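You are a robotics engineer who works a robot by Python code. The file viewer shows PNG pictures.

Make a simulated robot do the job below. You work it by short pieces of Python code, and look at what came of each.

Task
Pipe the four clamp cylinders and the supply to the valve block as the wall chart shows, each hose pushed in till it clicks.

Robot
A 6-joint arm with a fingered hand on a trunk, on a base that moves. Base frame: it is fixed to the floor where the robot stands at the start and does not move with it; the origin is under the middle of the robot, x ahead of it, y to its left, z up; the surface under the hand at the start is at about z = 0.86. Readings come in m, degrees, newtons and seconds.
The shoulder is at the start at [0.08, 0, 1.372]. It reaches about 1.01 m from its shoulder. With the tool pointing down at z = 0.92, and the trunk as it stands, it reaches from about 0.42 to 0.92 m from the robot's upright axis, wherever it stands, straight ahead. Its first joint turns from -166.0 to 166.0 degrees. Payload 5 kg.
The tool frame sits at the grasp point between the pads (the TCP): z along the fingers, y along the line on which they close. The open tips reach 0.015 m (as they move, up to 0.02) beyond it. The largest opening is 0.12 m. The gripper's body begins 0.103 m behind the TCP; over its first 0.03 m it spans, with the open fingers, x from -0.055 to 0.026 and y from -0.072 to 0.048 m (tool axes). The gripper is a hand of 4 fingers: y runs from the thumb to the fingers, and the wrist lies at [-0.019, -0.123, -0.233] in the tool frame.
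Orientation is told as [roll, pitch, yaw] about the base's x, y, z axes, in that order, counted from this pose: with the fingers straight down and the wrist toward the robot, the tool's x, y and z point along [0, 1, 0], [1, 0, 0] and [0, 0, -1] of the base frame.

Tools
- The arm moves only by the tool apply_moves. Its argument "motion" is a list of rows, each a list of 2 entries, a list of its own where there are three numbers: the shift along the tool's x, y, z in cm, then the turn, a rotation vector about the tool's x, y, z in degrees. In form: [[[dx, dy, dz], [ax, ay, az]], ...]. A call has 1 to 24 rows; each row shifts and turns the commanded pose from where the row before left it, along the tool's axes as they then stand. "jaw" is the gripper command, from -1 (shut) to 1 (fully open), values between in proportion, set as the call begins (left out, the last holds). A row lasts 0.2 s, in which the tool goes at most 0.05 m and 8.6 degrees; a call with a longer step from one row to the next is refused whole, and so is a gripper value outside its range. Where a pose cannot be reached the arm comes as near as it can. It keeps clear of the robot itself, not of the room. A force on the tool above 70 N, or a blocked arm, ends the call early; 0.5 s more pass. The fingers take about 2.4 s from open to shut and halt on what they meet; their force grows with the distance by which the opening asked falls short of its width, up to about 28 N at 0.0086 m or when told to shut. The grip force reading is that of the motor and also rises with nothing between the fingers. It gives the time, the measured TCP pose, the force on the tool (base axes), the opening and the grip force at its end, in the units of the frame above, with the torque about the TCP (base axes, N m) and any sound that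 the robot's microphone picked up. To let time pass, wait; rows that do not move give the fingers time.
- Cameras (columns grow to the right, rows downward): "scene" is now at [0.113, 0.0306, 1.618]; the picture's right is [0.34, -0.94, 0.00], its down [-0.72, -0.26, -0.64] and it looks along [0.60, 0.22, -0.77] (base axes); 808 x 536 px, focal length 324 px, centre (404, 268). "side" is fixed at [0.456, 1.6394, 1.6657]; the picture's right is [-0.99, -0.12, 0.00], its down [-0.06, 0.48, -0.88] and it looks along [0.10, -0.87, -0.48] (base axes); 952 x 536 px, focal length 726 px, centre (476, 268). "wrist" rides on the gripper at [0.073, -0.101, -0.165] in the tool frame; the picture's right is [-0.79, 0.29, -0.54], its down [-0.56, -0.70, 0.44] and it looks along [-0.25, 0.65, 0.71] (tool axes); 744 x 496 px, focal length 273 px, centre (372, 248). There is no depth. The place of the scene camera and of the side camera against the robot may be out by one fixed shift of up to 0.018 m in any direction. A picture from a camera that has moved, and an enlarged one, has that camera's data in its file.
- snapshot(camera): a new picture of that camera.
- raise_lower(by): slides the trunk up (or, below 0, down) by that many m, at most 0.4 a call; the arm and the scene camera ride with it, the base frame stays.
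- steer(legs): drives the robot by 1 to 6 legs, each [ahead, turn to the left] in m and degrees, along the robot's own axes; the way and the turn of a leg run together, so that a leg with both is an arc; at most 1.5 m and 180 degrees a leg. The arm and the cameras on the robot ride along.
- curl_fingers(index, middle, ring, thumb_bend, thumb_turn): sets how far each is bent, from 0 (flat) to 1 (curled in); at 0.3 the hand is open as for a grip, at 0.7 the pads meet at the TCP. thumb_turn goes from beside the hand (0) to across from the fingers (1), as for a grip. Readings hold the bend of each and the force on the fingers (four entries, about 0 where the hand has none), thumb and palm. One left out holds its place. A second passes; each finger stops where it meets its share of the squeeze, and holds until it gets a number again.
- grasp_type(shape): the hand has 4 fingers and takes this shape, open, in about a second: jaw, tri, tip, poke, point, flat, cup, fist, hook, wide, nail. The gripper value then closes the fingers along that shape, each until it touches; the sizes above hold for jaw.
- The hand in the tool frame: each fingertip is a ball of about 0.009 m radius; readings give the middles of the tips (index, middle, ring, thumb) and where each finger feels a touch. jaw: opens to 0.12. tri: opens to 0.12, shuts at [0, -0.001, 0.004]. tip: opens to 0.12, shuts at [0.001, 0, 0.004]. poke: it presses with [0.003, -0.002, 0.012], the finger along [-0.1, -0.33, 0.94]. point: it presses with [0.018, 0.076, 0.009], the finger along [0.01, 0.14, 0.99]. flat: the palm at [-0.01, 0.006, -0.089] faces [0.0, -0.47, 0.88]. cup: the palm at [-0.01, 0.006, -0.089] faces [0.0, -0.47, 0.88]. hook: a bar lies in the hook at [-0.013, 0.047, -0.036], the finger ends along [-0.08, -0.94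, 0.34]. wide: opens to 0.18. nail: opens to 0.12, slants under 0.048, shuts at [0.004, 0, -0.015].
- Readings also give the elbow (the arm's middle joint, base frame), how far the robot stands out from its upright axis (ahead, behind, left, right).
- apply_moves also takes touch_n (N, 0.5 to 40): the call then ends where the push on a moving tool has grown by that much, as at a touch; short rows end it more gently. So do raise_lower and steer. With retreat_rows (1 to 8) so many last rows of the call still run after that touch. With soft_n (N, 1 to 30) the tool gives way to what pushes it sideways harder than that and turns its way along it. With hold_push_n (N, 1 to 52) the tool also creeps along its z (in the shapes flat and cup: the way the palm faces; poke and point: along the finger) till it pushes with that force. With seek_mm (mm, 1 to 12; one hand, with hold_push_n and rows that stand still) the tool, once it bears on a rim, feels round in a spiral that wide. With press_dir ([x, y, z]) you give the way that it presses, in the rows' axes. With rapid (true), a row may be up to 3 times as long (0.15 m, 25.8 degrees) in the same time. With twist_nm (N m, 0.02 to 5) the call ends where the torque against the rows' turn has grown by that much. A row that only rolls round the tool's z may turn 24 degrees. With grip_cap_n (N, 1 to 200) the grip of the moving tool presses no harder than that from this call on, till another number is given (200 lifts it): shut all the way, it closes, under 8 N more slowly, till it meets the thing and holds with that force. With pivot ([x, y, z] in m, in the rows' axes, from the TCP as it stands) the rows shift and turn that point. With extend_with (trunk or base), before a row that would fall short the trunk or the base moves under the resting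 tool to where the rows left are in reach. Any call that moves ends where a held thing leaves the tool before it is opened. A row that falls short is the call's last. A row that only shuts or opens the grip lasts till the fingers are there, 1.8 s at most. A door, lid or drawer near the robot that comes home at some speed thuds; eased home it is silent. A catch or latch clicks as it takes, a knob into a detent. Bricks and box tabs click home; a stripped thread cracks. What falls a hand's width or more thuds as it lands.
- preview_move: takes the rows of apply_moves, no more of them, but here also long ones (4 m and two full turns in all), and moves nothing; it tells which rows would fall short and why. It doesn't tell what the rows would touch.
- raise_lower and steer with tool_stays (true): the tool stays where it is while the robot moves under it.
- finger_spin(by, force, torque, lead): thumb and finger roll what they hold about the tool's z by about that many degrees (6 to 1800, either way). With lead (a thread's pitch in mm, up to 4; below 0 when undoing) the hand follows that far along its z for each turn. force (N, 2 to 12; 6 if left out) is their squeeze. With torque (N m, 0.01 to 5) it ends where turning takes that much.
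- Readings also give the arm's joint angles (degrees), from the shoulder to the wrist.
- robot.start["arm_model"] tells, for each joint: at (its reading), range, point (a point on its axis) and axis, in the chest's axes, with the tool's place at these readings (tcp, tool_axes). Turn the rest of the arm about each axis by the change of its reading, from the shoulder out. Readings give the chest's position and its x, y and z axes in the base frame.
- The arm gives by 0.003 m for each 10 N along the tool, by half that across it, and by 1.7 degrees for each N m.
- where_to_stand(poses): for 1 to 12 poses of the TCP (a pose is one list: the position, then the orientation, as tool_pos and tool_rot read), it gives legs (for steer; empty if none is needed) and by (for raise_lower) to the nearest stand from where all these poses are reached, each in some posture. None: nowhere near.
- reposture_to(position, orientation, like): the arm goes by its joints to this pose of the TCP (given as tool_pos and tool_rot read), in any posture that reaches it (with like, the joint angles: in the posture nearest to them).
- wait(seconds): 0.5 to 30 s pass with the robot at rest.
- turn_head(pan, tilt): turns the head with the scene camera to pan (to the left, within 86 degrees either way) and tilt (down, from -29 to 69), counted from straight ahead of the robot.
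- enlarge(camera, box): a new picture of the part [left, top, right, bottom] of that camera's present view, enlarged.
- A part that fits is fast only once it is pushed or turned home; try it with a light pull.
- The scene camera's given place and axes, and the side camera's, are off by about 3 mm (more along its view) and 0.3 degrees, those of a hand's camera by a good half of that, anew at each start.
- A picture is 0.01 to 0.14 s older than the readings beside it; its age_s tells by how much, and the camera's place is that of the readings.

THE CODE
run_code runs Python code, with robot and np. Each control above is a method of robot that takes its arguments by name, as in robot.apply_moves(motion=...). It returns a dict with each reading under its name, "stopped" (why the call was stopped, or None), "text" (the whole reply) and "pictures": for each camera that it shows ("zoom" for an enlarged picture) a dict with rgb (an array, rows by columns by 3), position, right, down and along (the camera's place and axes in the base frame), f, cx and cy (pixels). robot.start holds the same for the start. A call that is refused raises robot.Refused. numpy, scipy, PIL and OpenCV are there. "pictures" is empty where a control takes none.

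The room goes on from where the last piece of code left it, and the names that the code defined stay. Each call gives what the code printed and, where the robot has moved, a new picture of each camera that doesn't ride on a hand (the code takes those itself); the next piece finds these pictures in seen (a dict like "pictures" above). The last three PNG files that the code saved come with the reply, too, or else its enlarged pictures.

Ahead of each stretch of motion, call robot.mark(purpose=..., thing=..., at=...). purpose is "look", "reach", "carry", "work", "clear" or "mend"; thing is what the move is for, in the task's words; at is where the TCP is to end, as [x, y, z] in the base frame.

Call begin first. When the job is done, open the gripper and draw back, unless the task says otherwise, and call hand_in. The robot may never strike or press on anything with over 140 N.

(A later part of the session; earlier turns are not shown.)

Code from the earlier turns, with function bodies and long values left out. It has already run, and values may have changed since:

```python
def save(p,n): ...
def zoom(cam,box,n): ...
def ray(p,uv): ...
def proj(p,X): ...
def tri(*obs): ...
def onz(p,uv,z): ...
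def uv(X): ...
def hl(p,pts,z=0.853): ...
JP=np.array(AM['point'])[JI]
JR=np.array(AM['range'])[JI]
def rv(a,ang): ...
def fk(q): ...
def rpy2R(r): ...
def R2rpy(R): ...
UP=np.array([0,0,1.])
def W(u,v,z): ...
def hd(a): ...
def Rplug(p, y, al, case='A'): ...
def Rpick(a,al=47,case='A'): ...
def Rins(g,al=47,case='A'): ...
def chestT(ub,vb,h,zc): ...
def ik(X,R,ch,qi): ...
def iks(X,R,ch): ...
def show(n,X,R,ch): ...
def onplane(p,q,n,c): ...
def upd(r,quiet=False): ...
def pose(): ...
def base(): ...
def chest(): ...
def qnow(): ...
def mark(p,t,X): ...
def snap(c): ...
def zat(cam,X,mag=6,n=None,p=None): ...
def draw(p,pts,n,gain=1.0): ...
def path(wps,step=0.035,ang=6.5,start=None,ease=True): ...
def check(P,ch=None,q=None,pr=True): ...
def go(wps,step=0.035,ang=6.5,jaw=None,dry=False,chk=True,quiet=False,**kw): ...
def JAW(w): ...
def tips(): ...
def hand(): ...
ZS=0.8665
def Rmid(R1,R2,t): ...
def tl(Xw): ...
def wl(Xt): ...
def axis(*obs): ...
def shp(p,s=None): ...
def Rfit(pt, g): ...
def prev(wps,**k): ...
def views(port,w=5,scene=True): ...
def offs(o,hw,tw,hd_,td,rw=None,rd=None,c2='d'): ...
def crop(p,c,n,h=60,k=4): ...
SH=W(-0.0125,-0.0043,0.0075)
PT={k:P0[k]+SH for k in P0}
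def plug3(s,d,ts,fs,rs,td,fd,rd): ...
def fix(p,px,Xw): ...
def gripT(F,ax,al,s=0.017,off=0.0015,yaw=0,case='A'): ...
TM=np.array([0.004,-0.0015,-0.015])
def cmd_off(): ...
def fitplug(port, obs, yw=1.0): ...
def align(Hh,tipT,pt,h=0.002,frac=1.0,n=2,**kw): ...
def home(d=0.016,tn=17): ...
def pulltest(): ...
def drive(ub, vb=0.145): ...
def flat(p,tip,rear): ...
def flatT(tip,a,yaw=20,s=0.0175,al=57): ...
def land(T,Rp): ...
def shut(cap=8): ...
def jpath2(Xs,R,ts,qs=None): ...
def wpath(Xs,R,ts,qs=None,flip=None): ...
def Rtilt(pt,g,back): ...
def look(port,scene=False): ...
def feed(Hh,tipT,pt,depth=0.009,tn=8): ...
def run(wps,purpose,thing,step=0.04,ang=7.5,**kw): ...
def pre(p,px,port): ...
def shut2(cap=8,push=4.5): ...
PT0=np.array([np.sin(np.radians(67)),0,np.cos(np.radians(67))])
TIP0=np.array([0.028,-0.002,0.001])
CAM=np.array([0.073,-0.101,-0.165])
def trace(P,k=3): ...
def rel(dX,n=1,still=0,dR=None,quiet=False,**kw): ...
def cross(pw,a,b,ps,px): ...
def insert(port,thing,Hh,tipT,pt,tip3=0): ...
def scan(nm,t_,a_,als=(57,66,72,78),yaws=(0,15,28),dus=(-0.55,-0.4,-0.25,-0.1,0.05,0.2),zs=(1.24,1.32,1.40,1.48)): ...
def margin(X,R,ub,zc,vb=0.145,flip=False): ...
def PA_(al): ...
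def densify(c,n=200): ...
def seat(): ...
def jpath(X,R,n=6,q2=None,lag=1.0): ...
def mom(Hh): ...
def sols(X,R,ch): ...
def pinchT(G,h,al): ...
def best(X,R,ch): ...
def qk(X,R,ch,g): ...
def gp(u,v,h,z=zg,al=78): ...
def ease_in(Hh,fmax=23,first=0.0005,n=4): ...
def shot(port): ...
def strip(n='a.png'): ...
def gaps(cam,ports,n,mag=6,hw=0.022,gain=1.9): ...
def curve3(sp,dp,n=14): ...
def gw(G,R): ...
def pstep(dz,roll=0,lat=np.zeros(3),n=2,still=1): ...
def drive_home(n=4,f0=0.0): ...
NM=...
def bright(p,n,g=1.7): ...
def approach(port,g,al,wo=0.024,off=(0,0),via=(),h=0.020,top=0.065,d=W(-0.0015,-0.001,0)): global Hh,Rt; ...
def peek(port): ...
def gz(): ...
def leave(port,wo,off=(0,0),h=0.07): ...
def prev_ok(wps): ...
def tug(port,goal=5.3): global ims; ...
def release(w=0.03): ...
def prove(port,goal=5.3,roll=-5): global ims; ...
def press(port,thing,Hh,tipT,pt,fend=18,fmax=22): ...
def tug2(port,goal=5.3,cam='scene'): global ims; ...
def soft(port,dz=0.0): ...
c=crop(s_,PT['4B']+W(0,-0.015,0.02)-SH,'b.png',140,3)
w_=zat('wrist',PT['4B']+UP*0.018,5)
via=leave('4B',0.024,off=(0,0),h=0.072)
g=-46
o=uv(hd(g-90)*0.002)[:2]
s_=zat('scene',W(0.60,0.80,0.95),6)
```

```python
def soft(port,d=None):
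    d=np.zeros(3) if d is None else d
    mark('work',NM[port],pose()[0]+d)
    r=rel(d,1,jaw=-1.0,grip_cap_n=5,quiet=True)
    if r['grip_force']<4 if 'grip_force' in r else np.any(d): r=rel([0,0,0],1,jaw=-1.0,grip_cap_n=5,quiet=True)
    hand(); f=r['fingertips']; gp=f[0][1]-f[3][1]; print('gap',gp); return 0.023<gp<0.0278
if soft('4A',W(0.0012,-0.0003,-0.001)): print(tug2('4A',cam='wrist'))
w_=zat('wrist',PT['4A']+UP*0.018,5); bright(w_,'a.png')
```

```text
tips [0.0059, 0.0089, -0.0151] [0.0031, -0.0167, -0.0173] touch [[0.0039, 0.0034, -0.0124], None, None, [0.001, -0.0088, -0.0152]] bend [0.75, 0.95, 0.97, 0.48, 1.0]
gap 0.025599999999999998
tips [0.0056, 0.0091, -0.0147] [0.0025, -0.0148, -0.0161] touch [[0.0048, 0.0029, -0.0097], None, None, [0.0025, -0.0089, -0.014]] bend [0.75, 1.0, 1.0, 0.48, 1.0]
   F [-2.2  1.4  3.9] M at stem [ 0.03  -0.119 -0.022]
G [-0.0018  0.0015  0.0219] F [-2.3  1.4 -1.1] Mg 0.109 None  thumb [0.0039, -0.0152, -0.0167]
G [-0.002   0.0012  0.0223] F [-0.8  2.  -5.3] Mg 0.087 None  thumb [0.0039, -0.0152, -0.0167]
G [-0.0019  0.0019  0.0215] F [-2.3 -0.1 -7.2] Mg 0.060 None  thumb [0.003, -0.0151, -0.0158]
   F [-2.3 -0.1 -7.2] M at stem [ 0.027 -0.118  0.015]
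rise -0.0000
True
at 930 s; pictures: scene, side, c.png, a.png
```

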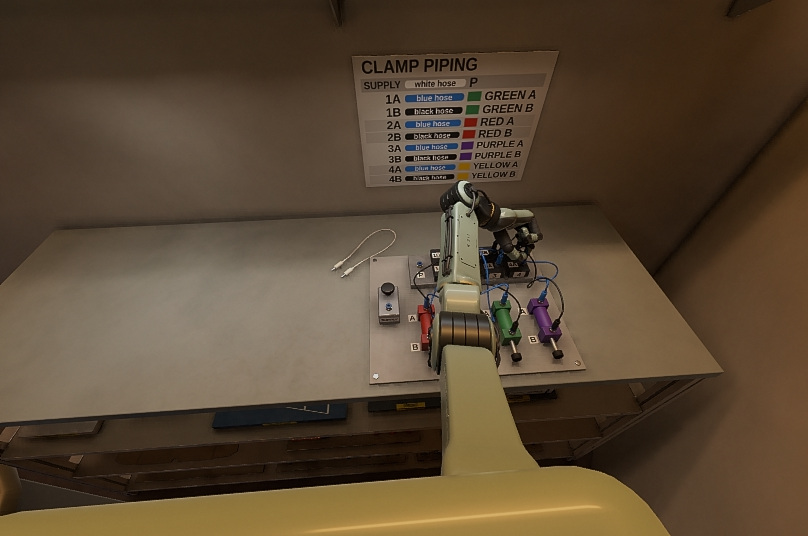

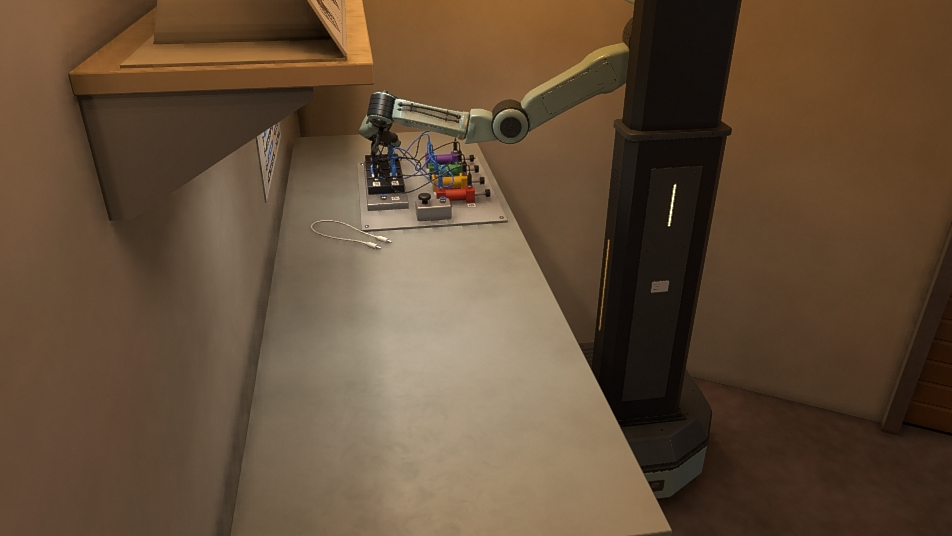

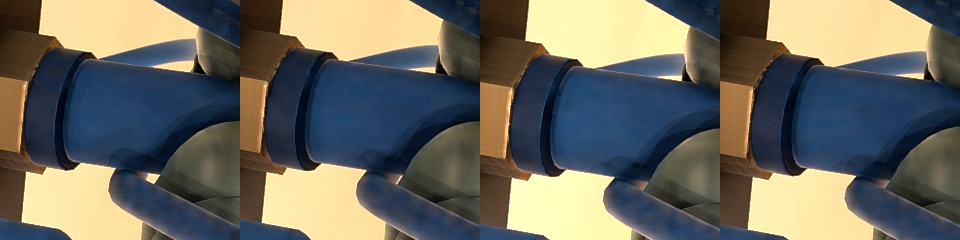

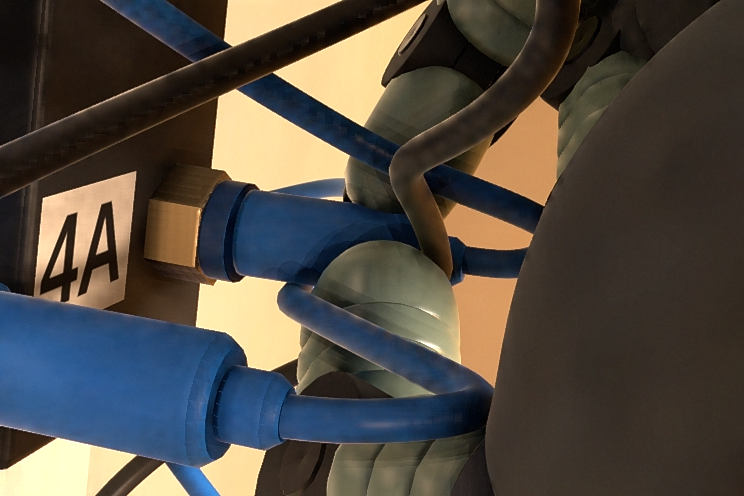

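```python
g=-46
via=leave('4A',0.028,off=uv(hd(g-90)*0.005)[:2],h=0.072)
o=uv(-hd(g)*0.004)[:2]
w=approach('3A',g,48,0.024,off=o,via=via,h=0.0195,top=0.072,d=W(0.0008,-0.0008,-0.0009))
s_=zat('scene',W(0.58,0.80,0.95),6); bright(s_,'b.png')
```

```text
opened 0.0221 [1.5, 2.2, 1.8] 930.5
rows 8 maxerr 0.0000 maxstep [3. 2. 3. 1. 2. 4.] qmin [-86.  51.  50. -59. -99.   6.] qmax [-81.  55.  58. -56. -89.  16.] end [-86.  51.  52. -58. -94.  16.] elbow min z 1.07 end elbow [0.36 0.49 1.07]
t 934.4 uv [0.5842 0.7946 0.9398] F [-0.8, 0.2, 4.6] T [0.13, -0.02, 0.04] open 0.024 grip 0.1 ff [0.0, 0.0, 0.0, 0.0, 0.0, 0.1] q [-86.1, 50.8, 0.0, 52.6, -57.8, -94.5, 15.6] base [0.261 0.145 0.131 1.296] STOP: None []
G-hole [-0.001  -0.0008  0.0213]
   F [-0.4 -0.7  4.6] M at stem [0.026 0.067 0.029]
at 934 s; pictures: scene, side, a.png, b.png
```

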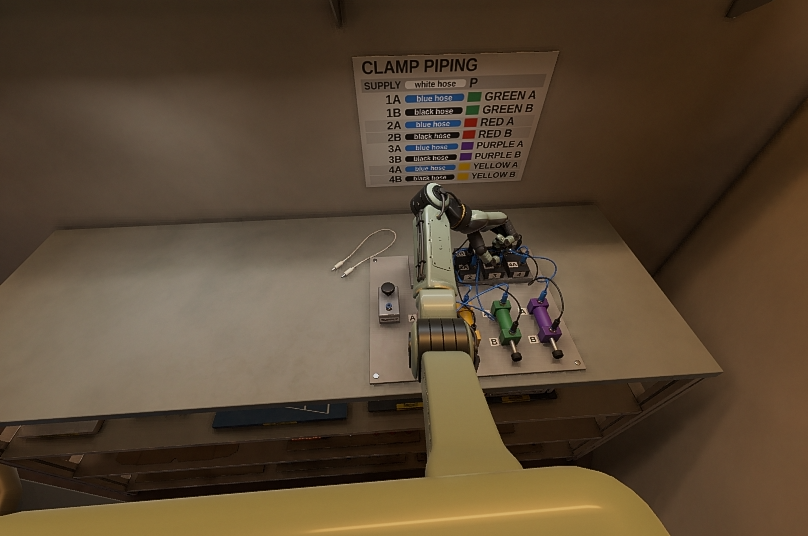

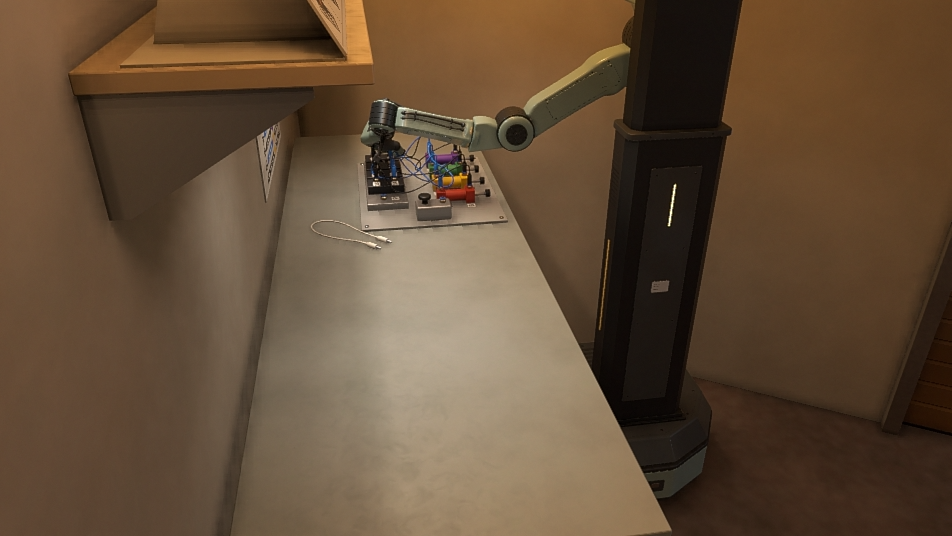

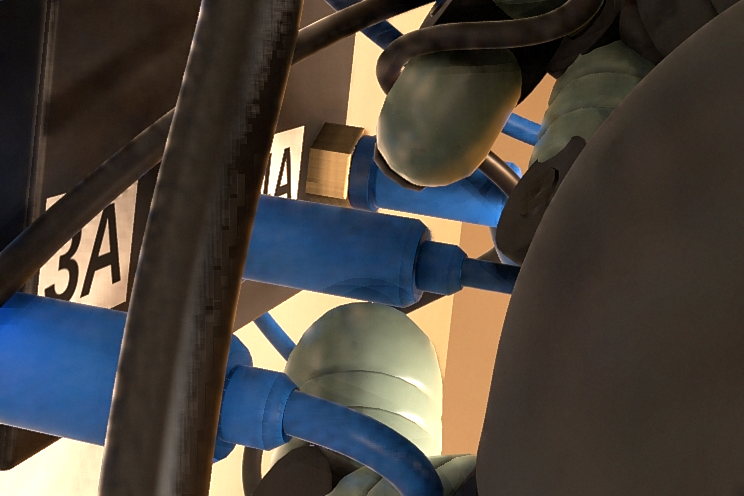

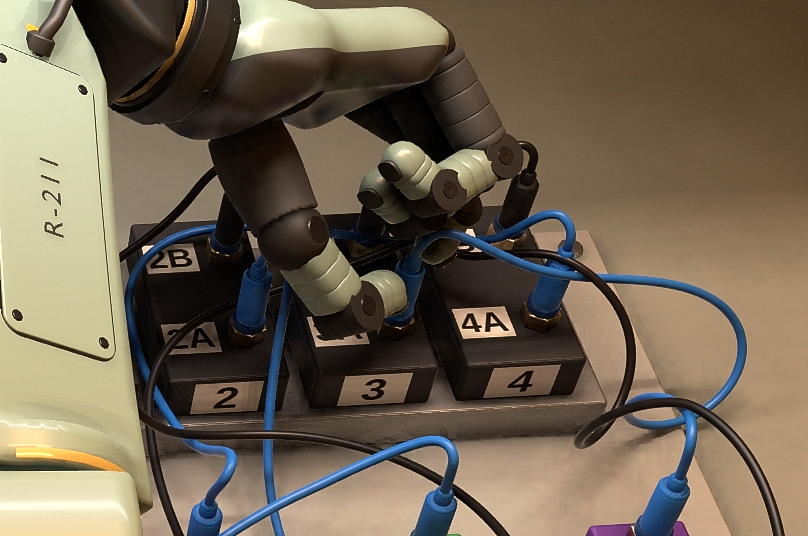

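```python
if soft('3A',W(0.0003,0.0003,-0.001)): print(tug2('3A',cam='scene'))
w_=zat('wrist',PT['3A']+UP*0.018,5); bright(w_,'a.png')
```

```text
tips [0.0044, 0.0098, -0.0145] [0.0016, -0.0174, -0.0172] touch [[0.0053, 0.0032, -0.0147], None, None, [0.0016, -0.0086, -0.0159]] bend [0.75, 0.95, 0.97, 0.48, 1.0]
gap 0.0272
tips [0.0044, 0.0098, -0.0145] [0.0023, -0.0142, -0.0171] touch [[0.0065, 0.0045, -0.0134], None, None, [0.0019, -0.0078, -0.016]] bend [0.75, 1.0, 1.0, 0.48, 1.0]
   F [0.3 0.6 3.4] M at stem [ 0.086 -0.005  0.039]
G [-0.0007  0.      0.0199] F [-0.8  0.8 -2.5] Mg 0.034 None  thumb [0.0023, -0.0142, -0.0171]
G [-0.0003 -0.0009  0.0196] F [-0.6  1.3 -5.5] Mg 0.057 None  thumb [0.0031, -0.0145, -0.0173]
   F [-0.6  1.3 -5.5] M at stem [ 0.051 -0.02   0.039]
rise 0.0009
True
at 938 s; pictures: scene, side, c.png, a.png
```

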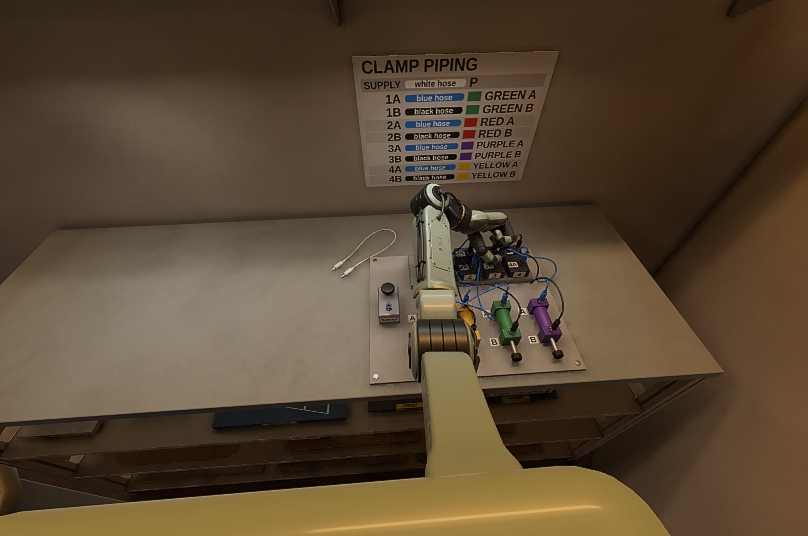

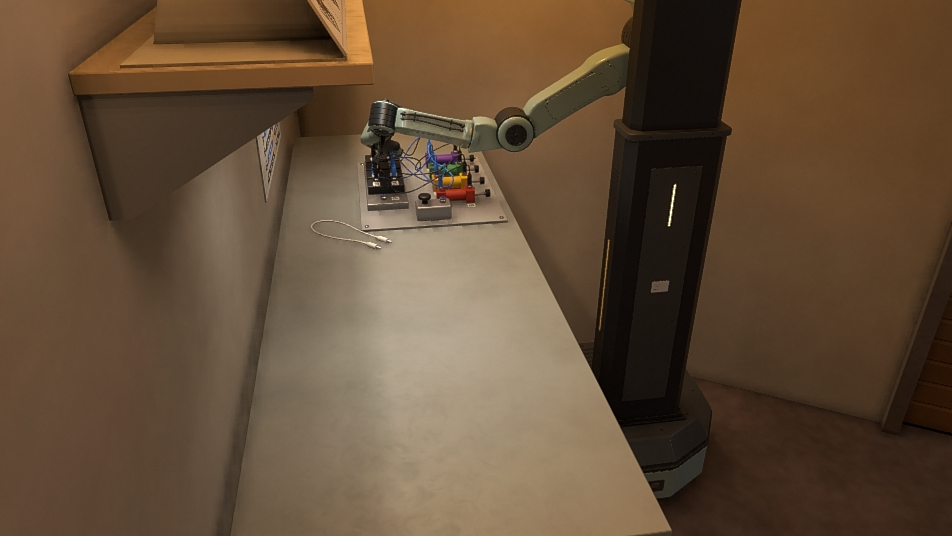

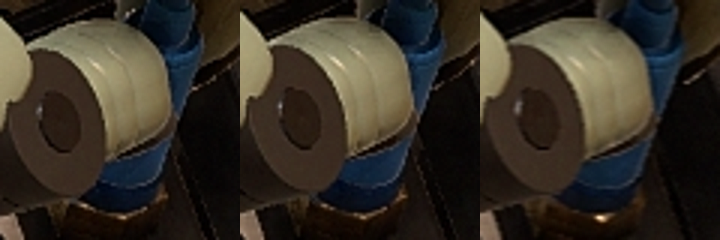

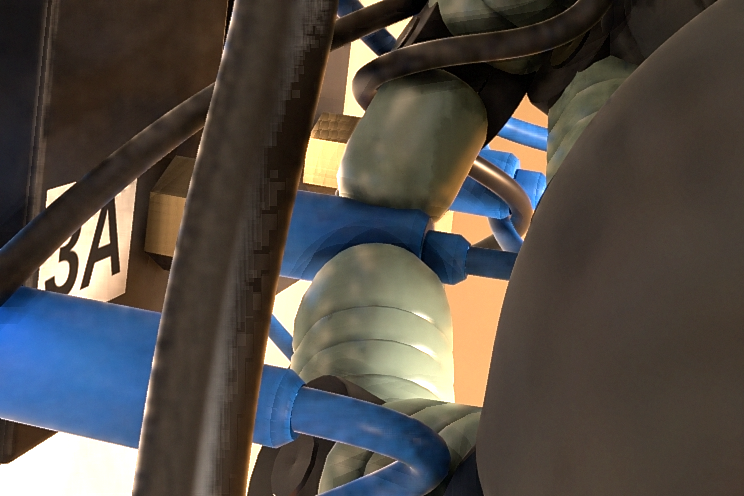

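```python
g=-46
via=leave('3A',0.024,off=(0,0),h=0.072)
o=uv(-hd(g)*0.003)[:2]
w=approach('2A',g,50,0.024,off=o,via=via,h=0.019,top=0.072,d=W(0.0008,-0.0008,-0.0009))
s_=zat('scene',W(0.53,0.80,0.95),6); bright(s_,'b.png')
```

```text
opened 0.026 [-0.7, 0.4, 1.7] 939.0
rows 9 maxerr 0.0000 maxstep [4. 1. 3. 1. 3. 4.] qmin [ -92.   51.   50.  -62. -103.    8.] qmax [-86.  54.  59. -58. -94.  19.] end [-92.  51.  50. -60. -99.  19.] elbow min z 1.07 end elbow [0.33 0.49 1.07]
t 943.0 uv [0.5196 0.7961 0.9384] F [-1.5, -1.3, 4.1] T [0.27, 0.03, 0.14] open 0.0247 grip 0.0 ff [0.0, 0.0, 0.1, 0.1, 0.1, 0.0] q [-91.9, 51.2, 0.0, 50.9, -59.9, -98.8, 17.9] base [0.261 0.145 0.131 1.296] STOP: None []
G-hole [0.0003 0.001  0.0198]
   F [ 0.8 -1.8  4.1] M at stem [0.047 0.235 0.126]
at 943 s; pictures: scene, side, a.png, b.png
```

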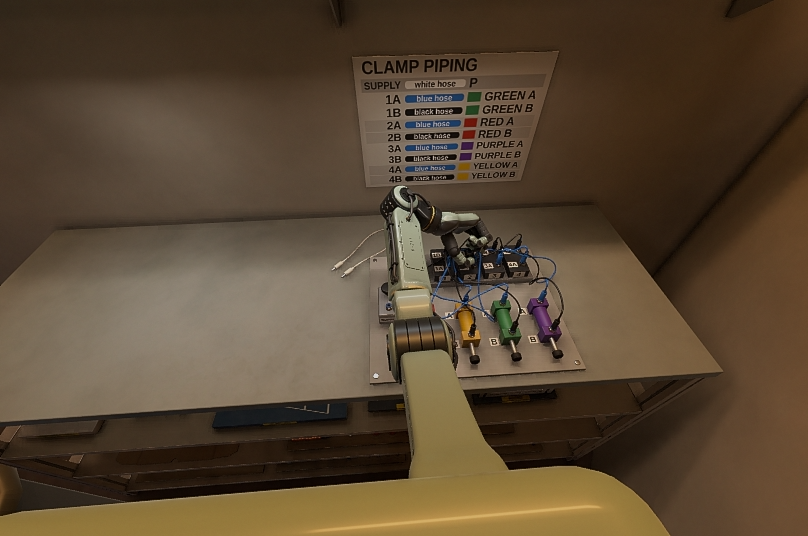

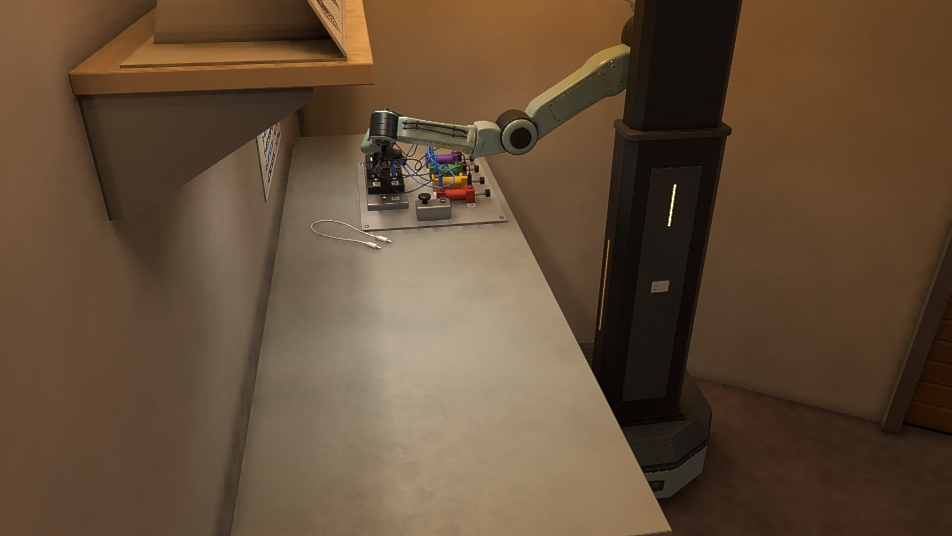

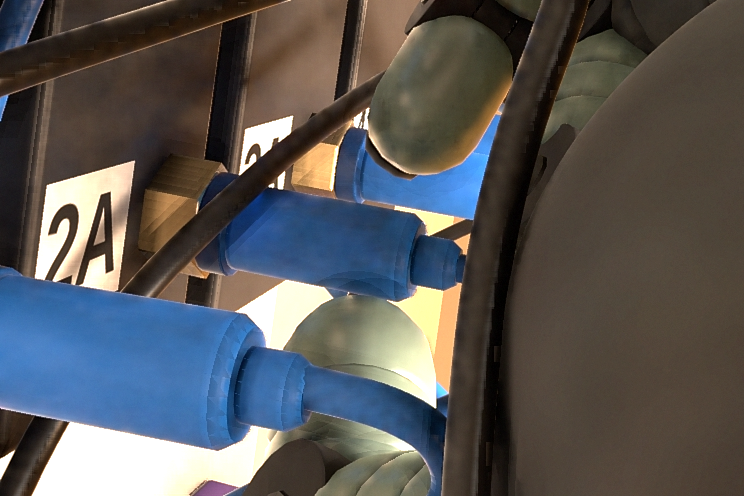

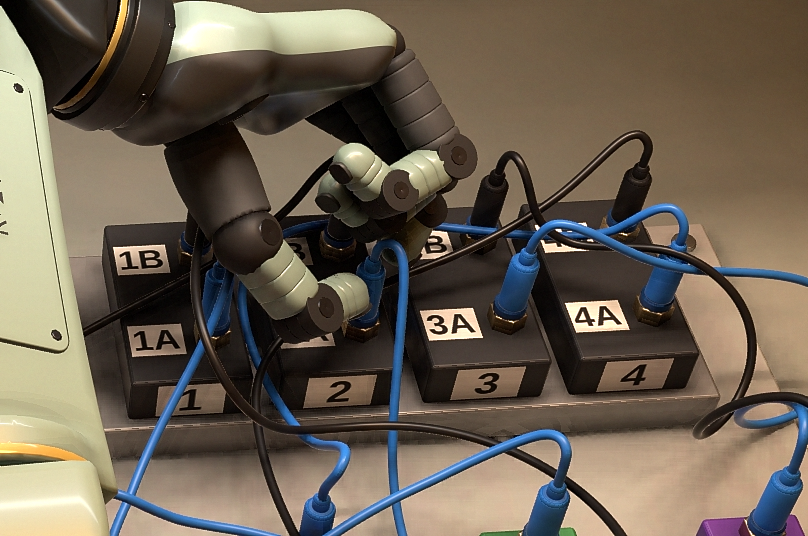

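```python
if soft('2A',W(-0.0005,-0.001,-0.0005)): print(tug2('2A',cam='wrist'))
w_=zat('wrist',PT['2A']+UP*0.018,5); bright(w_,'a.png')
```

```text
tips [0.0057, 0.0112, -0.0148] [0.0015, -0.0162, -0.017] touch [[0.0049, 0.0038, -0.0139], None, None, [0.0019, -0.0081, -0.0181]] bend [0.75, 0.95, 0.98, 0.48, 1.0]
gap 0.0274
tips [0.0049, 0.0103, -0.0154] [0.0026, -0.0138, -0.0167] touch [[0.0047, 0.0041, -0.0144], None, None, [0.0015, -0.0075, -0.0162]] bend [0.75, 1.0, 1.0, 0.48, 1.0]
   F [1.9 0.1 2.2] M at stem [0.11  0.137 0.068]
G [0.0006 0.0003 0.0207] F [ 0.9  1.5 -2. ] Mg -0.006 None  thumb [0.0026, -0.0138, -0.0167]
G [0.001  0.0006 0.0212] F [-0.7 -0.3 -7. ] Mg -0.019 None  thumb [0.0022, -0.0153, -0.0175]
   F [-0.7 -0.3 -7. ] M at stem [0.06  0.071 0.071]
rise 0.0018
True
at 947 s; pictures: scene, side, c.png, a.png
```

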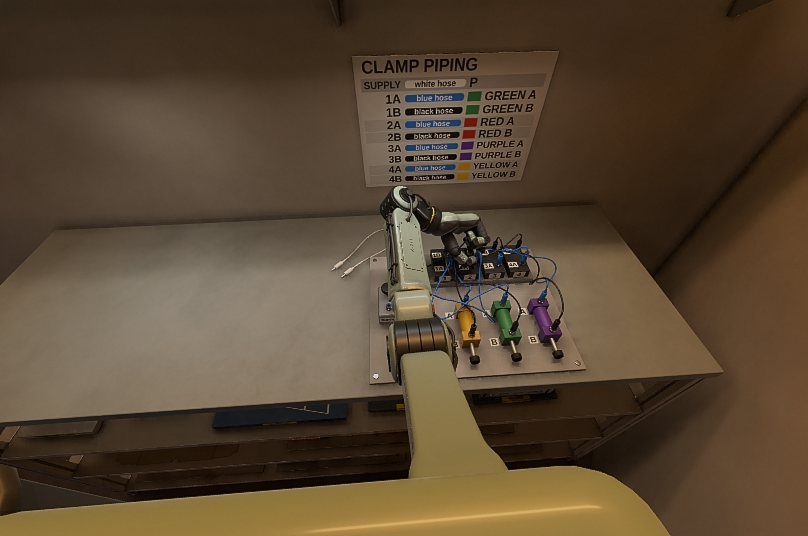

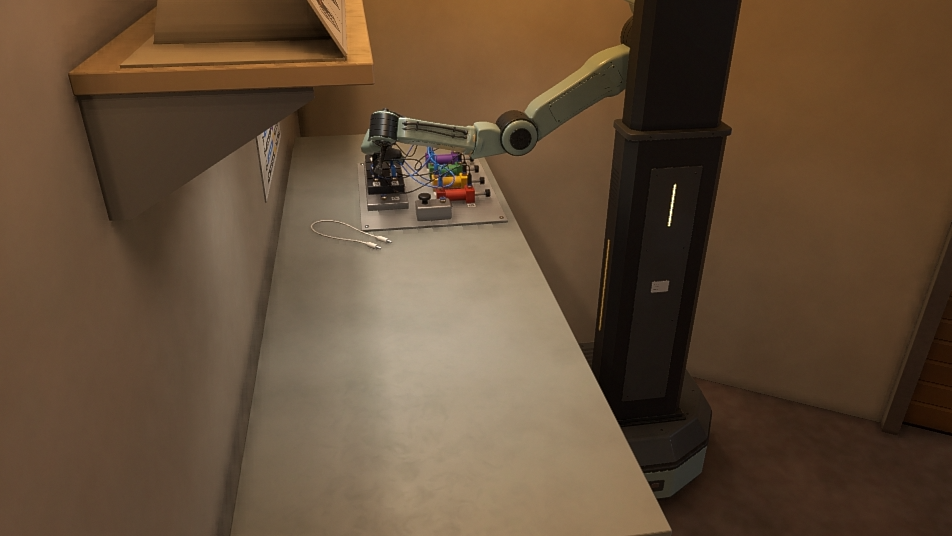

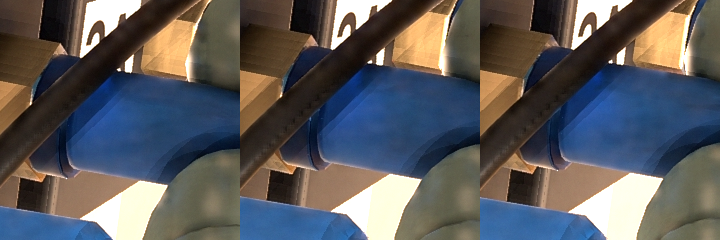

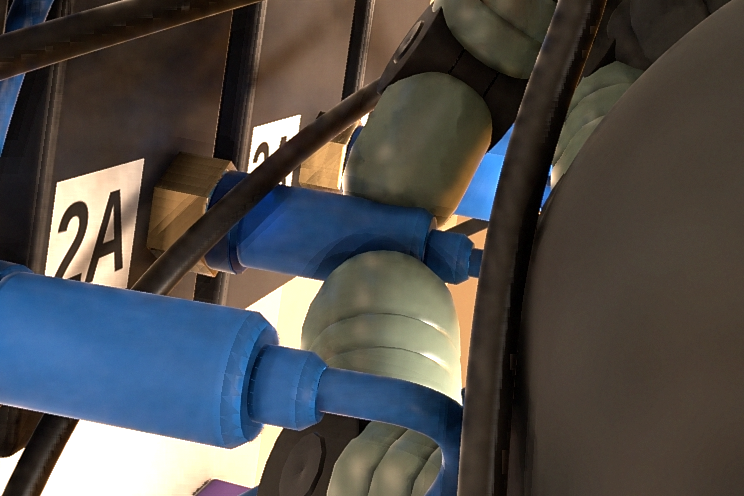

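```python
s_=zat('scene',W(0.15,0.86,0.866)-SH,6); bright(s_,'a.png')
d_=zat('side',W(0.17,0.88,0.866)-SH,6); bright(d_,'b.png')
```

```text
at 947 s; pictures: a.png, b.png
```

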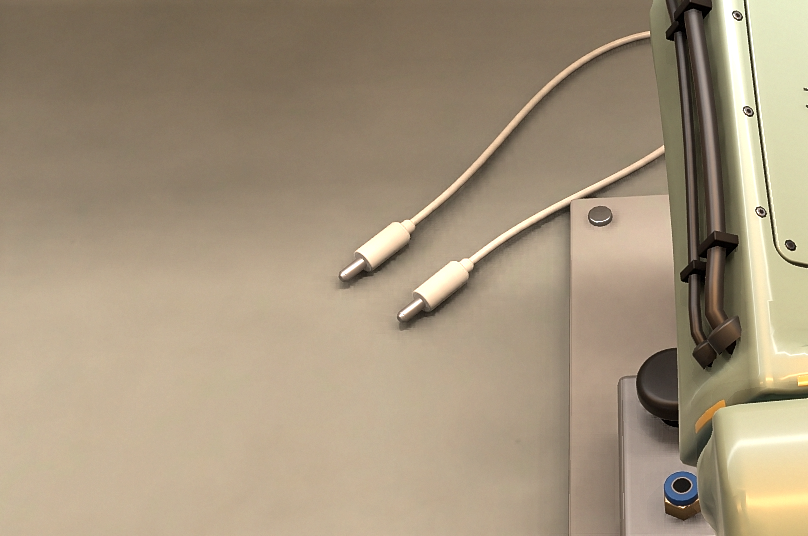

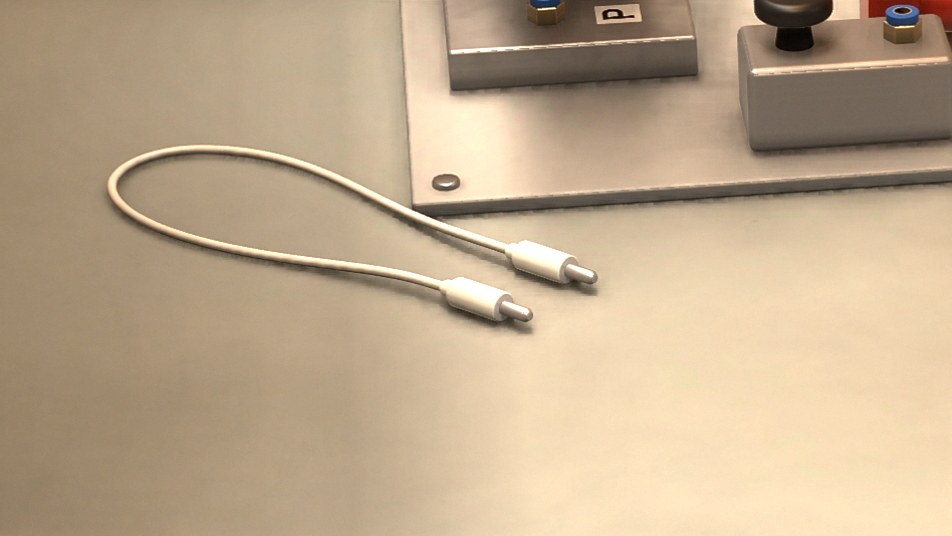

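```python
for nm,(a,b,c,d) in {'L':((340,279),(405,229),(533,317),(446,289)),'R':((399,320),(464,268),(599,279),(513,252))}.items():
    print(nm,[ (uv(x[0]).round(4),x[1]) for x in (tri((shp(s_),a),(shp(d_),c)),tri((shp(s_),b),(shp(d_),d)))])
    globals()['t'+nm],globals()['a'+nm]=flat(shp(s_),a,b); flat(shp(d_),c,d)
print(JR, JP)
scan('L',tL,aL,als=(60,68,76,84),yaws=(-20,0,15,28),dus=(-0.3,-0.15,-0.05,0.05,0.13,0.2,0.3),zs=(1.12,1.2,1.28,1.36,1.44))
```

```text
L [(array([0.1203, 0.858 , 0.8651]), [1.7, 1.7]), (array([0.1494, 0.8908, 0.8648]), [3.1, 3.1])]
tip [0.1204 0.8545 0.8665] len 0.0420 dir 226.7
tip [0.1201 0.8593 0.8665] len 0.0456 dir 227.5
R [(array([0.15  , 0.8298, 0.8653]), [1.5, 1.5]), (array([0.1792, 0.8625, 0.865 ]), [2.7, 2.7])]
tip [0.1499 0.827  0.8665] len 0.0421 dir 226.7
tip [0.1498 0.831  0.8665] len 0.0455 dir 227.5
[[-164.  164.]
 [ -66.  124.]
 [   2.  147.]
 [-164.  164.]
 [-115.  115.]
 [-172.  172.]] [[ 0.0799 -0.0003  0.1051]
 [ 0.0799 -0.0003  0.0001]
 [ 0.2143  0.3045 -0.2371]
 [ 0.2556  0.3982 -0.1837]
 [ 0.319   0.542  -0.0143]
 [ 0.3611  0.5421 -0.0702]]
L 60 -20 16 [(np.float64(31.6), np.float64(0.26), 1.2, [-93, 52, 56, 38, -81, -10], np.float64(0.697))]
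L 60 0 1 [(np.float64(3.0), np.float64(0.27), 1.12, [-92, 72, 27, 45, -88, -31], np.float64(0.745))]
L 60 15 0 []
L 60 28 0 []
L 68 -20 22 [(np.float64(33.6), np.float64(0.34), 1.2, [-101, 53, 57, 28, -78, -6], np.float64(0.694))]
L 68 0 7 [(np.float64(15.1), np.float64(0.19), 1.12, [-87, 66, 42, 41, -95, -33], np.float64(0.725))]
L 68 15 0 []
L 68 28 0 []
L 76 -20 24 [(np.float64(38.3), np.float64(0.19), 1.28, [-91, 46, 60, 27, -77, -21], np.float64(0.686))]
L 76 0 15 [(np.float64(23.3), np.float64(0.27), 1.12, [-96, 63, 52, 33, -92, -29], np.float64(0.706))]
L 76 15 2 [(np.float64(5.8), np.float64(0.19), 1.12, [-89, 72, 31, 39, -95, -52], np.float64(0.74))]
L 76 28 0 []
L 84 -20 29 [(np.float64(41.5), np.float64(0.27), 1.28, [-100, 45, 62, 15, -73, -14], np.float64(0.681))]
L 84 0 20 [(np.float64(30.5), np.float64(0.27), 1.2, [-98, 55, 56, 27, -84, -33], np.float64(0.696))]
L 84 15 11 [(np.float64(18.9), np.float64(0.27), 1.12, [-96, 66, 46, 33, -93, -46], np.float64(0.718))]
L 84 28 1 [(np.float64(4.0), np.float64(0.19), 1.12, [-90, 74, 29, 37, -96, -66], np.float64(0.743))]
at 947 s; pictures: none, as the robot has not moved
```

```python
tR=W(0.150,0.829,ZS); tL=W(0.1203,0.857,ZS); aR=aL=227.0
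ch=chest()
for nm,t_ in (('R',tR),('L',tL)):
    for al in (62,66,70):
        for yaw in (-20,-14):
            T,Rp=flatT(t_,227,yaw,0.0165,al); show('%s %d %d'%(nm,al,yaw),T,Rp,ch)
for port,gs in (('P',(-15,0,15)),('S',(20,35,50,65))):
    for g in gs:
        Rt=Rfit(PA_(63),g); X,R=gw(PT[port]+UP*0.017,Rt); show('%s %d cam %s'%(port,g,uv(X+R@CAM).round(3)),X,R,ch)
print(TM,PT0,TIP0)
```

```text
R 62 -20 wrist [0.34 0.8  1.05] dist 0.696 [([-90, 44, 56, 38, -76, -18], [0.34, 0.46, 1.03]), ([-90, 44, 56, -142, 76, 162], [0.34, 0.46, 1.03])]
R 62 -14 wrist [0.34 0.82 1.05] dist 0.713 [([-90, 48, 49, 41, -77, -26], [0.34, 0.47, 1.05]), ([-90, 48, 49, -139, 77, 154], [0.34, 0.47, 1.05])]
R 66 -20 wrist [0.32 0.79 1.06] dist 0.688 [([-91, 43, 59, 35, -76, -18], [0.33, 0.45, 1.03]), ([-91, 43, 59, -145, 76, 162], [0.33, 0.45, 1.03])]
R 66 -14 wrist [0.33 0.81 1.06] dist 0.704 [([-91, 46, 53, 37, -78, -25], [0.34, 0.47, 1.04]), ([-91, 46, 53, -143, 78, 155], [0.34, 0.47, 1.04])]
R 70 -20 wrist [0.31 0.79 1.07] dist 0.681 [([-92, 42, 62, 31, -76, -17], [0.33, 0.45, 1.02]), ([-92, 42, 62, -149, 76, 163], [0.33, 0.45, 1.02])]
R 70 -14 wrist [0.32 0.8  1.07] dist 0.695 [([-92, 45, 57, 34, -78, -24], [0.33, 0.46, 1.04]), ([-92, 45, 57, -146, 78, 156], [0.33, 0.46, 1.04])]
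L 62 -20 wrist [0.31 0.83 1.05] dist 0.724 [([-93, 51, 43, 39, -69, -20], [0.32, 0.49, 1.07]), ([-93, 51, 43, -141, 69, 160], [0.32, 0.49, 1.07])]
L 62 -14 wrist [0.31 0.84 1.05] dist 0.740 [([-92, 56, 32, 42, -69, -30], [0.33, 0.51, 1.1]), ([-92, 56, 32, -138, 69, 150], [0.33, 0.51, 1.1])]
L 66 -20 wrist [0.29 0.82 1.06] dist 0.716 [([-94, 49, 47, 35, -70, -19], [0.32, 0.48, 1.06]), ([-94, 49, 47, -145, 70, 161], [0.32, 0.48, 1.06])]
L 66 -14 wrist [0.3  0.84 1.06] dist 0.731 [([-93, 54, 38, 38, -70, -27], [0.32, 0.5, 1.09]), ([-93, 54, 38, -142, 70, 153], [0.32, 0.5, 1.09])]
L 70 -20 wrist [0.28 0.82 1.07] dist 0.709 [([-95, 48, 51, 30, -70, -18], [0.31, 0.47, 1.05]), ([-95, 48, 51, -150, 70, 162], [0.31, 0.47, 1.05])]
L 70 -14 wrist [0.29 0.83 1.07] dist 0.723 [([-94, 52, 44, 34, -71, -26], [0.32, 0.49, 1.07]), ([-94, 52, 44, -146, 71, 154], [0.32, 0.49, 1.08])]
P -15 cam [0.184 0.786 0.924] wrist [0.16 0.77 1.04] dist 0.699 [([-106, 43, 55, -68, -85, 6], [0.26, 0.44, 1.03])]
P 0 cam [0.204 0.74  0.924] wrist [0.19 0.72 1.04] dist 0.647 [([-105, 33, 73, -61, -74, -8], [0.27, 0.39, 0.98]), ([-105, 33, 73, 119, 74, 172], [0.27, 0.39, 0.98])]
P 15 cam [0.235 0.701 0.924] wrist [0.22 0.67 1.04] dist 0.600 [([-103, 26, 86, -50, -63, -23], [0.3, 0.35, 0.95]), ([-103, 26, 86, 130, 63, 157], [0.3, 0.35, 0.95])]
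S 20 cam [0.157 0.539 0.943] wrist [0.15 0.51 1.06] dist 0.478 [([-118, 10, 113, -54, -78, -27], [0.29, 0.24, 0.9]), ([-118, 10, 113, 126, 78, 154], [0.29, 0.24, 0.9])]
S 35 cam [0.2   0.513 0.943] wrist [0.2  0.48 1.06] dist 0.438 [([-113, 4, 121, -39, -67, -40], [0.32, 0.21, 0.89])]
S 50 cam [0.249 0.498 0.943] wrist [0.25 0.47 1.06] dist 0.412 [([-105, 0, 126, -17, -59, -59], [0.33, 0.18, 0.89])]
S 65 cam [0.299 0.497 0.943] wrist [0.31 0.47 1.06] dist 0.405 [([-95, -2, 127, 11, -58, -82], [0.34, 0.17, 0.89])]
[ 0.004  -0.0015 -0.015 ] [0.9205 0.     0.3907] [ 0.028 -0.002  0.001]
at 947 s; pictures: none, as the robot has not moved
```

```python
NM['P']='white hose, port P'; NM['S']='white hose, SUPPLY port'
via=leave('2A',0.024,off=(0,0),h=0.075)
T,Rp=flatT(tR,227,-17,0.0165,63)
Xl=via[-1][0]
wp=wpath([Xl+W(-0.07,0.003,0.035),W(0.33,0.81,1.05),W(0.22,0.83,0.99),T+UP*0.03],Rp,[0.12,0.45,0.85])
wps=via+wp
P=go(wps,dry=True); trace(P,2); print(prev_ok(wps))
```

```text
opened 0.0174 [-0.8, 0.3, 2.0] 947.4
to [-90.  46.  57.  38. -80. -19.]
rows 26 maxerr 0.0000 maxstep [ 1.  3. 10.  7.  2.  4.] qmin [ -96.   33.   51.  -62. -104.  -19.] qmax [-90.  54. 113.  38. -80.  18.] end [-90.  46.  57.  38. -80. -19.] elbow min z 0.97 end elbow [0.34 0.47 1.04]
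[0.519 0.794 0.941] wrist [0.315 0.827 1.105] cam [0.325 0.847 0.99 ] plug [-0.2   0.21 -0.96]
[0.519 0.794 0.982] wrist [0.315 0.827 1.147] cam [0.325 0.847 1.032] plug [-0.2   0.21 -0.96]
[0.517 0.794 1.025] wrist [0.316 0.806 1.197] cam [0.323 0.836 1.084] plug [-0.24  0.28 -0.93]
[0.496 0.795 1.041] wrist [0.309 0.757 1.223] cam [0.305 0.808 1.118] plug [-0.32  0.43 -0.84]
[0.465 0.796 1.049] wrist [0.294 0.709 1.231] cam [0.279 0.779 1.138] plug [-0.41  0.55 -0.73]
[0.433 0.798 1.051] wrist [0.289 0.669 1.231] cam [0.258 0.745 1.148] plug [-0.54  0.56 -0.63]
[0.391 0.802 1.05 ] wrist [0.289 0.642 1.234] cam [0.238 0.712 1.156] plug [-0.68  0.45 -0.58]
[0.347 0.808 1.05 ] wrist [0.292 0.625 1.233] cam [0.223 0.685 1.161] plug [-0.79  0.32 -0.52]
[0.307 0.813 1.047] wrist [0.304 0.626 1.232] cam [0.218 0.67  1.166] plug [-0.88  0.15 -0.45]
[0.268 0.82  1.028] wrist [0.316 0.642 1.218] cam [0.219 0.666 1.158] plug [-0.92 -0.04 -0.38]
[0.232 0.827 1.001] wrist [0.33  0.67  1.189] cam [0.225 0.672 1.138] plug [-0.92 -0.24 -0.3 ]
[0.203 0.835 0.968] wrist [0.334 0.716 1.163] cam [0.226 0.7   1.122] plug [-0.91 -0.38 -0.18]
[0.178 0.845 0.918] wrist [0.335 0.773 1.118] cam [0.225 0.742 1.091] plug [-0.89 -0.47 -0.02]
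[0.167 0.851 0.886] wrist [0.335 0.806 1.085] cam [0.226 0.768 1.066] plug [-0.86 -0.5   0.07]
[0.167 0.851 0.886] wrist [0.335 0.806 1.085] cam [0.226 0.768 1.066] plug [-0.86 -0.5   0.07]
True
at 947 s; pictures: scene, side
```

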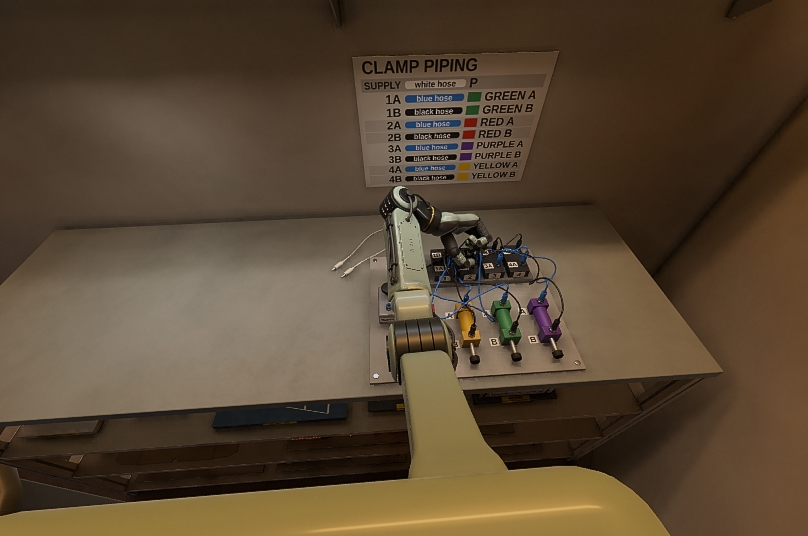

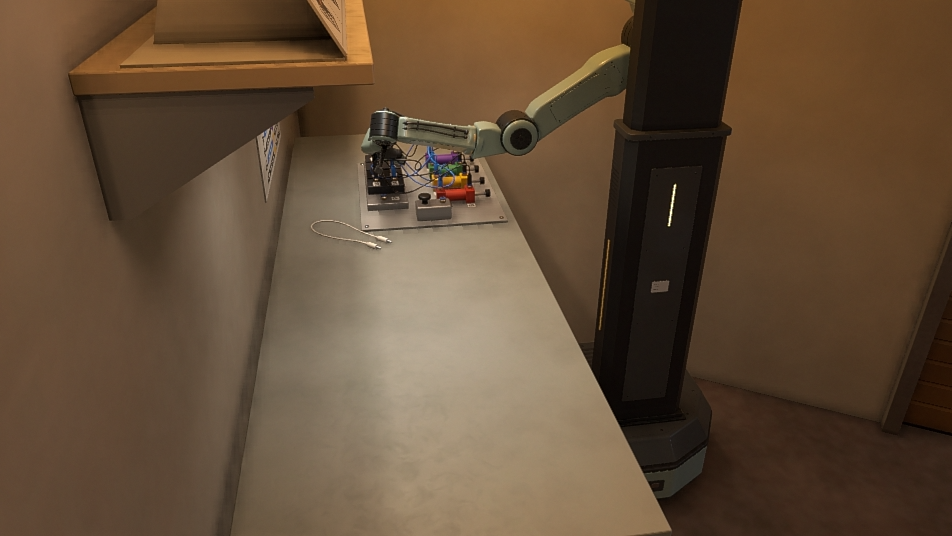

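```python
mark('reach','white hose',T)
go(wps,jaw=JAW(0.022),chk=False)
w_=zat('wrist',tR-hd(227)*0.015+hd(137)*0.012,3,'a.png'); hand()
s_=zat('scene',W(0.52,0.78,0.93),4); bright(s_,'b.png')
```

```text
t 953.8 uv [0.1674 0.8543 0.8859] F [0.0, 0.0, -0.4] T [0.0, 0.01, -0.01] open 0.0226 grip 0.0 ff [0.0, 0.0, 0.0, 0.0, 0.1, 0.0] q [-90.4, 46.6, 0.0, 56.6, 38.4, -79.8, -18.9] base [0.261 0.145 0.131 1.296] STOP: None []
tips [0.004, 0.0219, -0.0155] [0.0028, -0.0207, -0.0169] touch None bend [0.72, 0.93, 0.95, 0.48, 1.0]
at 954 s; pictures: scene, side, a.png, b.png
```

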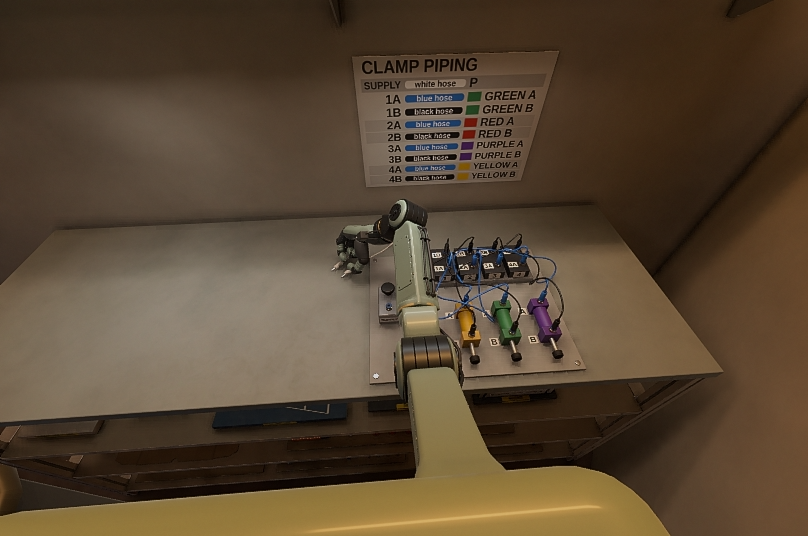

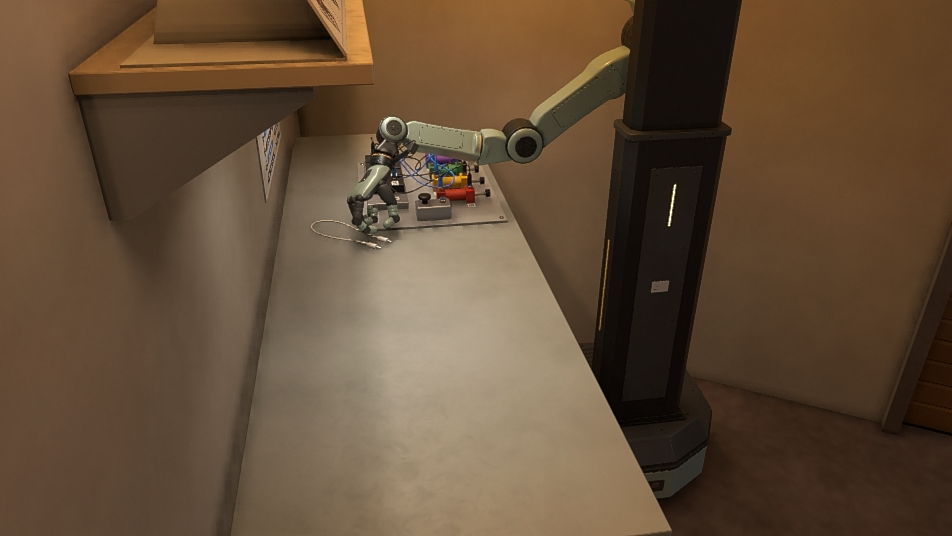

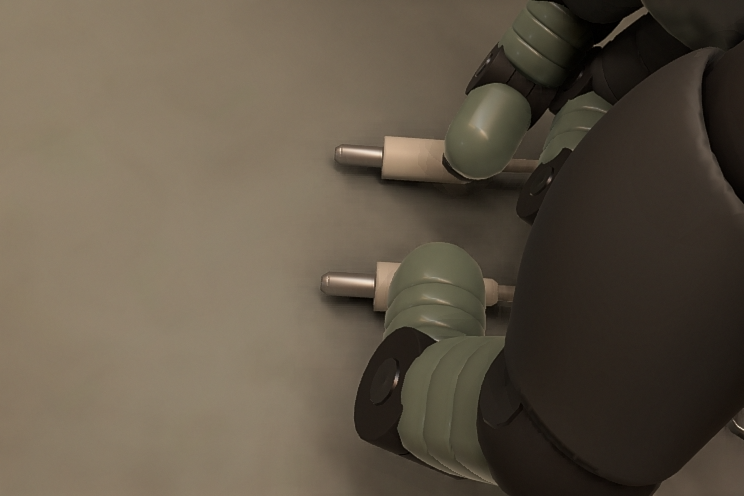

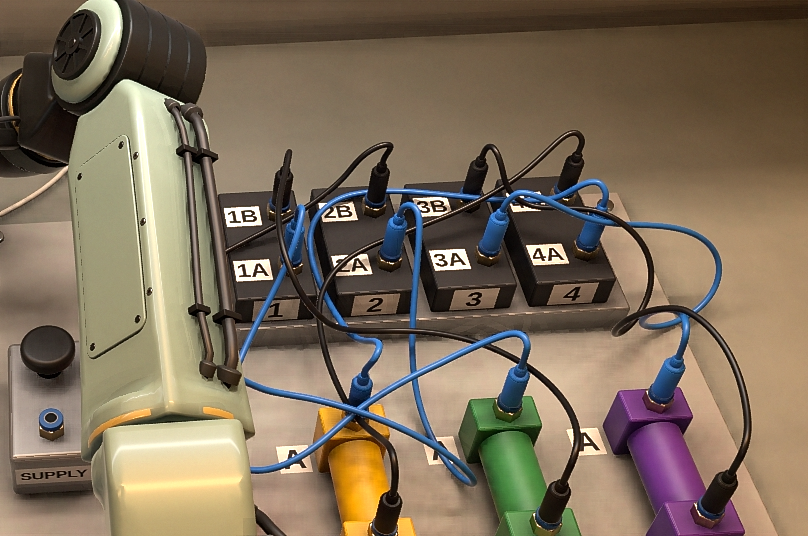

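```python
tR,aR=flat(w_,(321,284),(497,293)); tL,aL=flat(w_,(335,154),(445,161))
T,Rp=flatT(tR,aR,210-aR,0.017,63); print(uv(T))
land(T,Rp)
w_=zat('wrist',tR-hd(aR)*0.02+hd(137)*0.012,3.5,'a.png'); d_=zat('side',W(0.16,0.86,0.87)-SH,6,'b.png')
```

```text
tip [0.1512 0.8316 0.8665] len 0.0458 dir 226.9
tip [0.1217 0.8594 0.8665] len 0.0321 dir 227.1
[0.1688 0.8539 0.856 ]
t 956.5 uv [0.1699 0.8522 0.8561] F [0.5, -0.2, 2.1] T [0.07, -0.03, 0.0] open 0.0215 grip 0.1 ff [2.2, 0.1, 0.1, 0.0, 0.0, 0.0] q [-90.1, 45.9, 0.0, 53.0, 39.2, -76.7, -22.3] base [0.261 0.145 0.131 1.296] STOP: None []
tips [0.0043, 0.0202, -0.0141] [0.0028, -0.0207, -0.0169] touch [[0.006, 0.0388, -0.0158], None, None, None] bend [0.72, 0.93, 0.95, 0.48, 1.0]
[array([0.162 , 0.8709, 0.8707]), array([0.1848, 0.8368, 0.8724])]
at 956 s; pictures: scene, side, a.png, b.png
```

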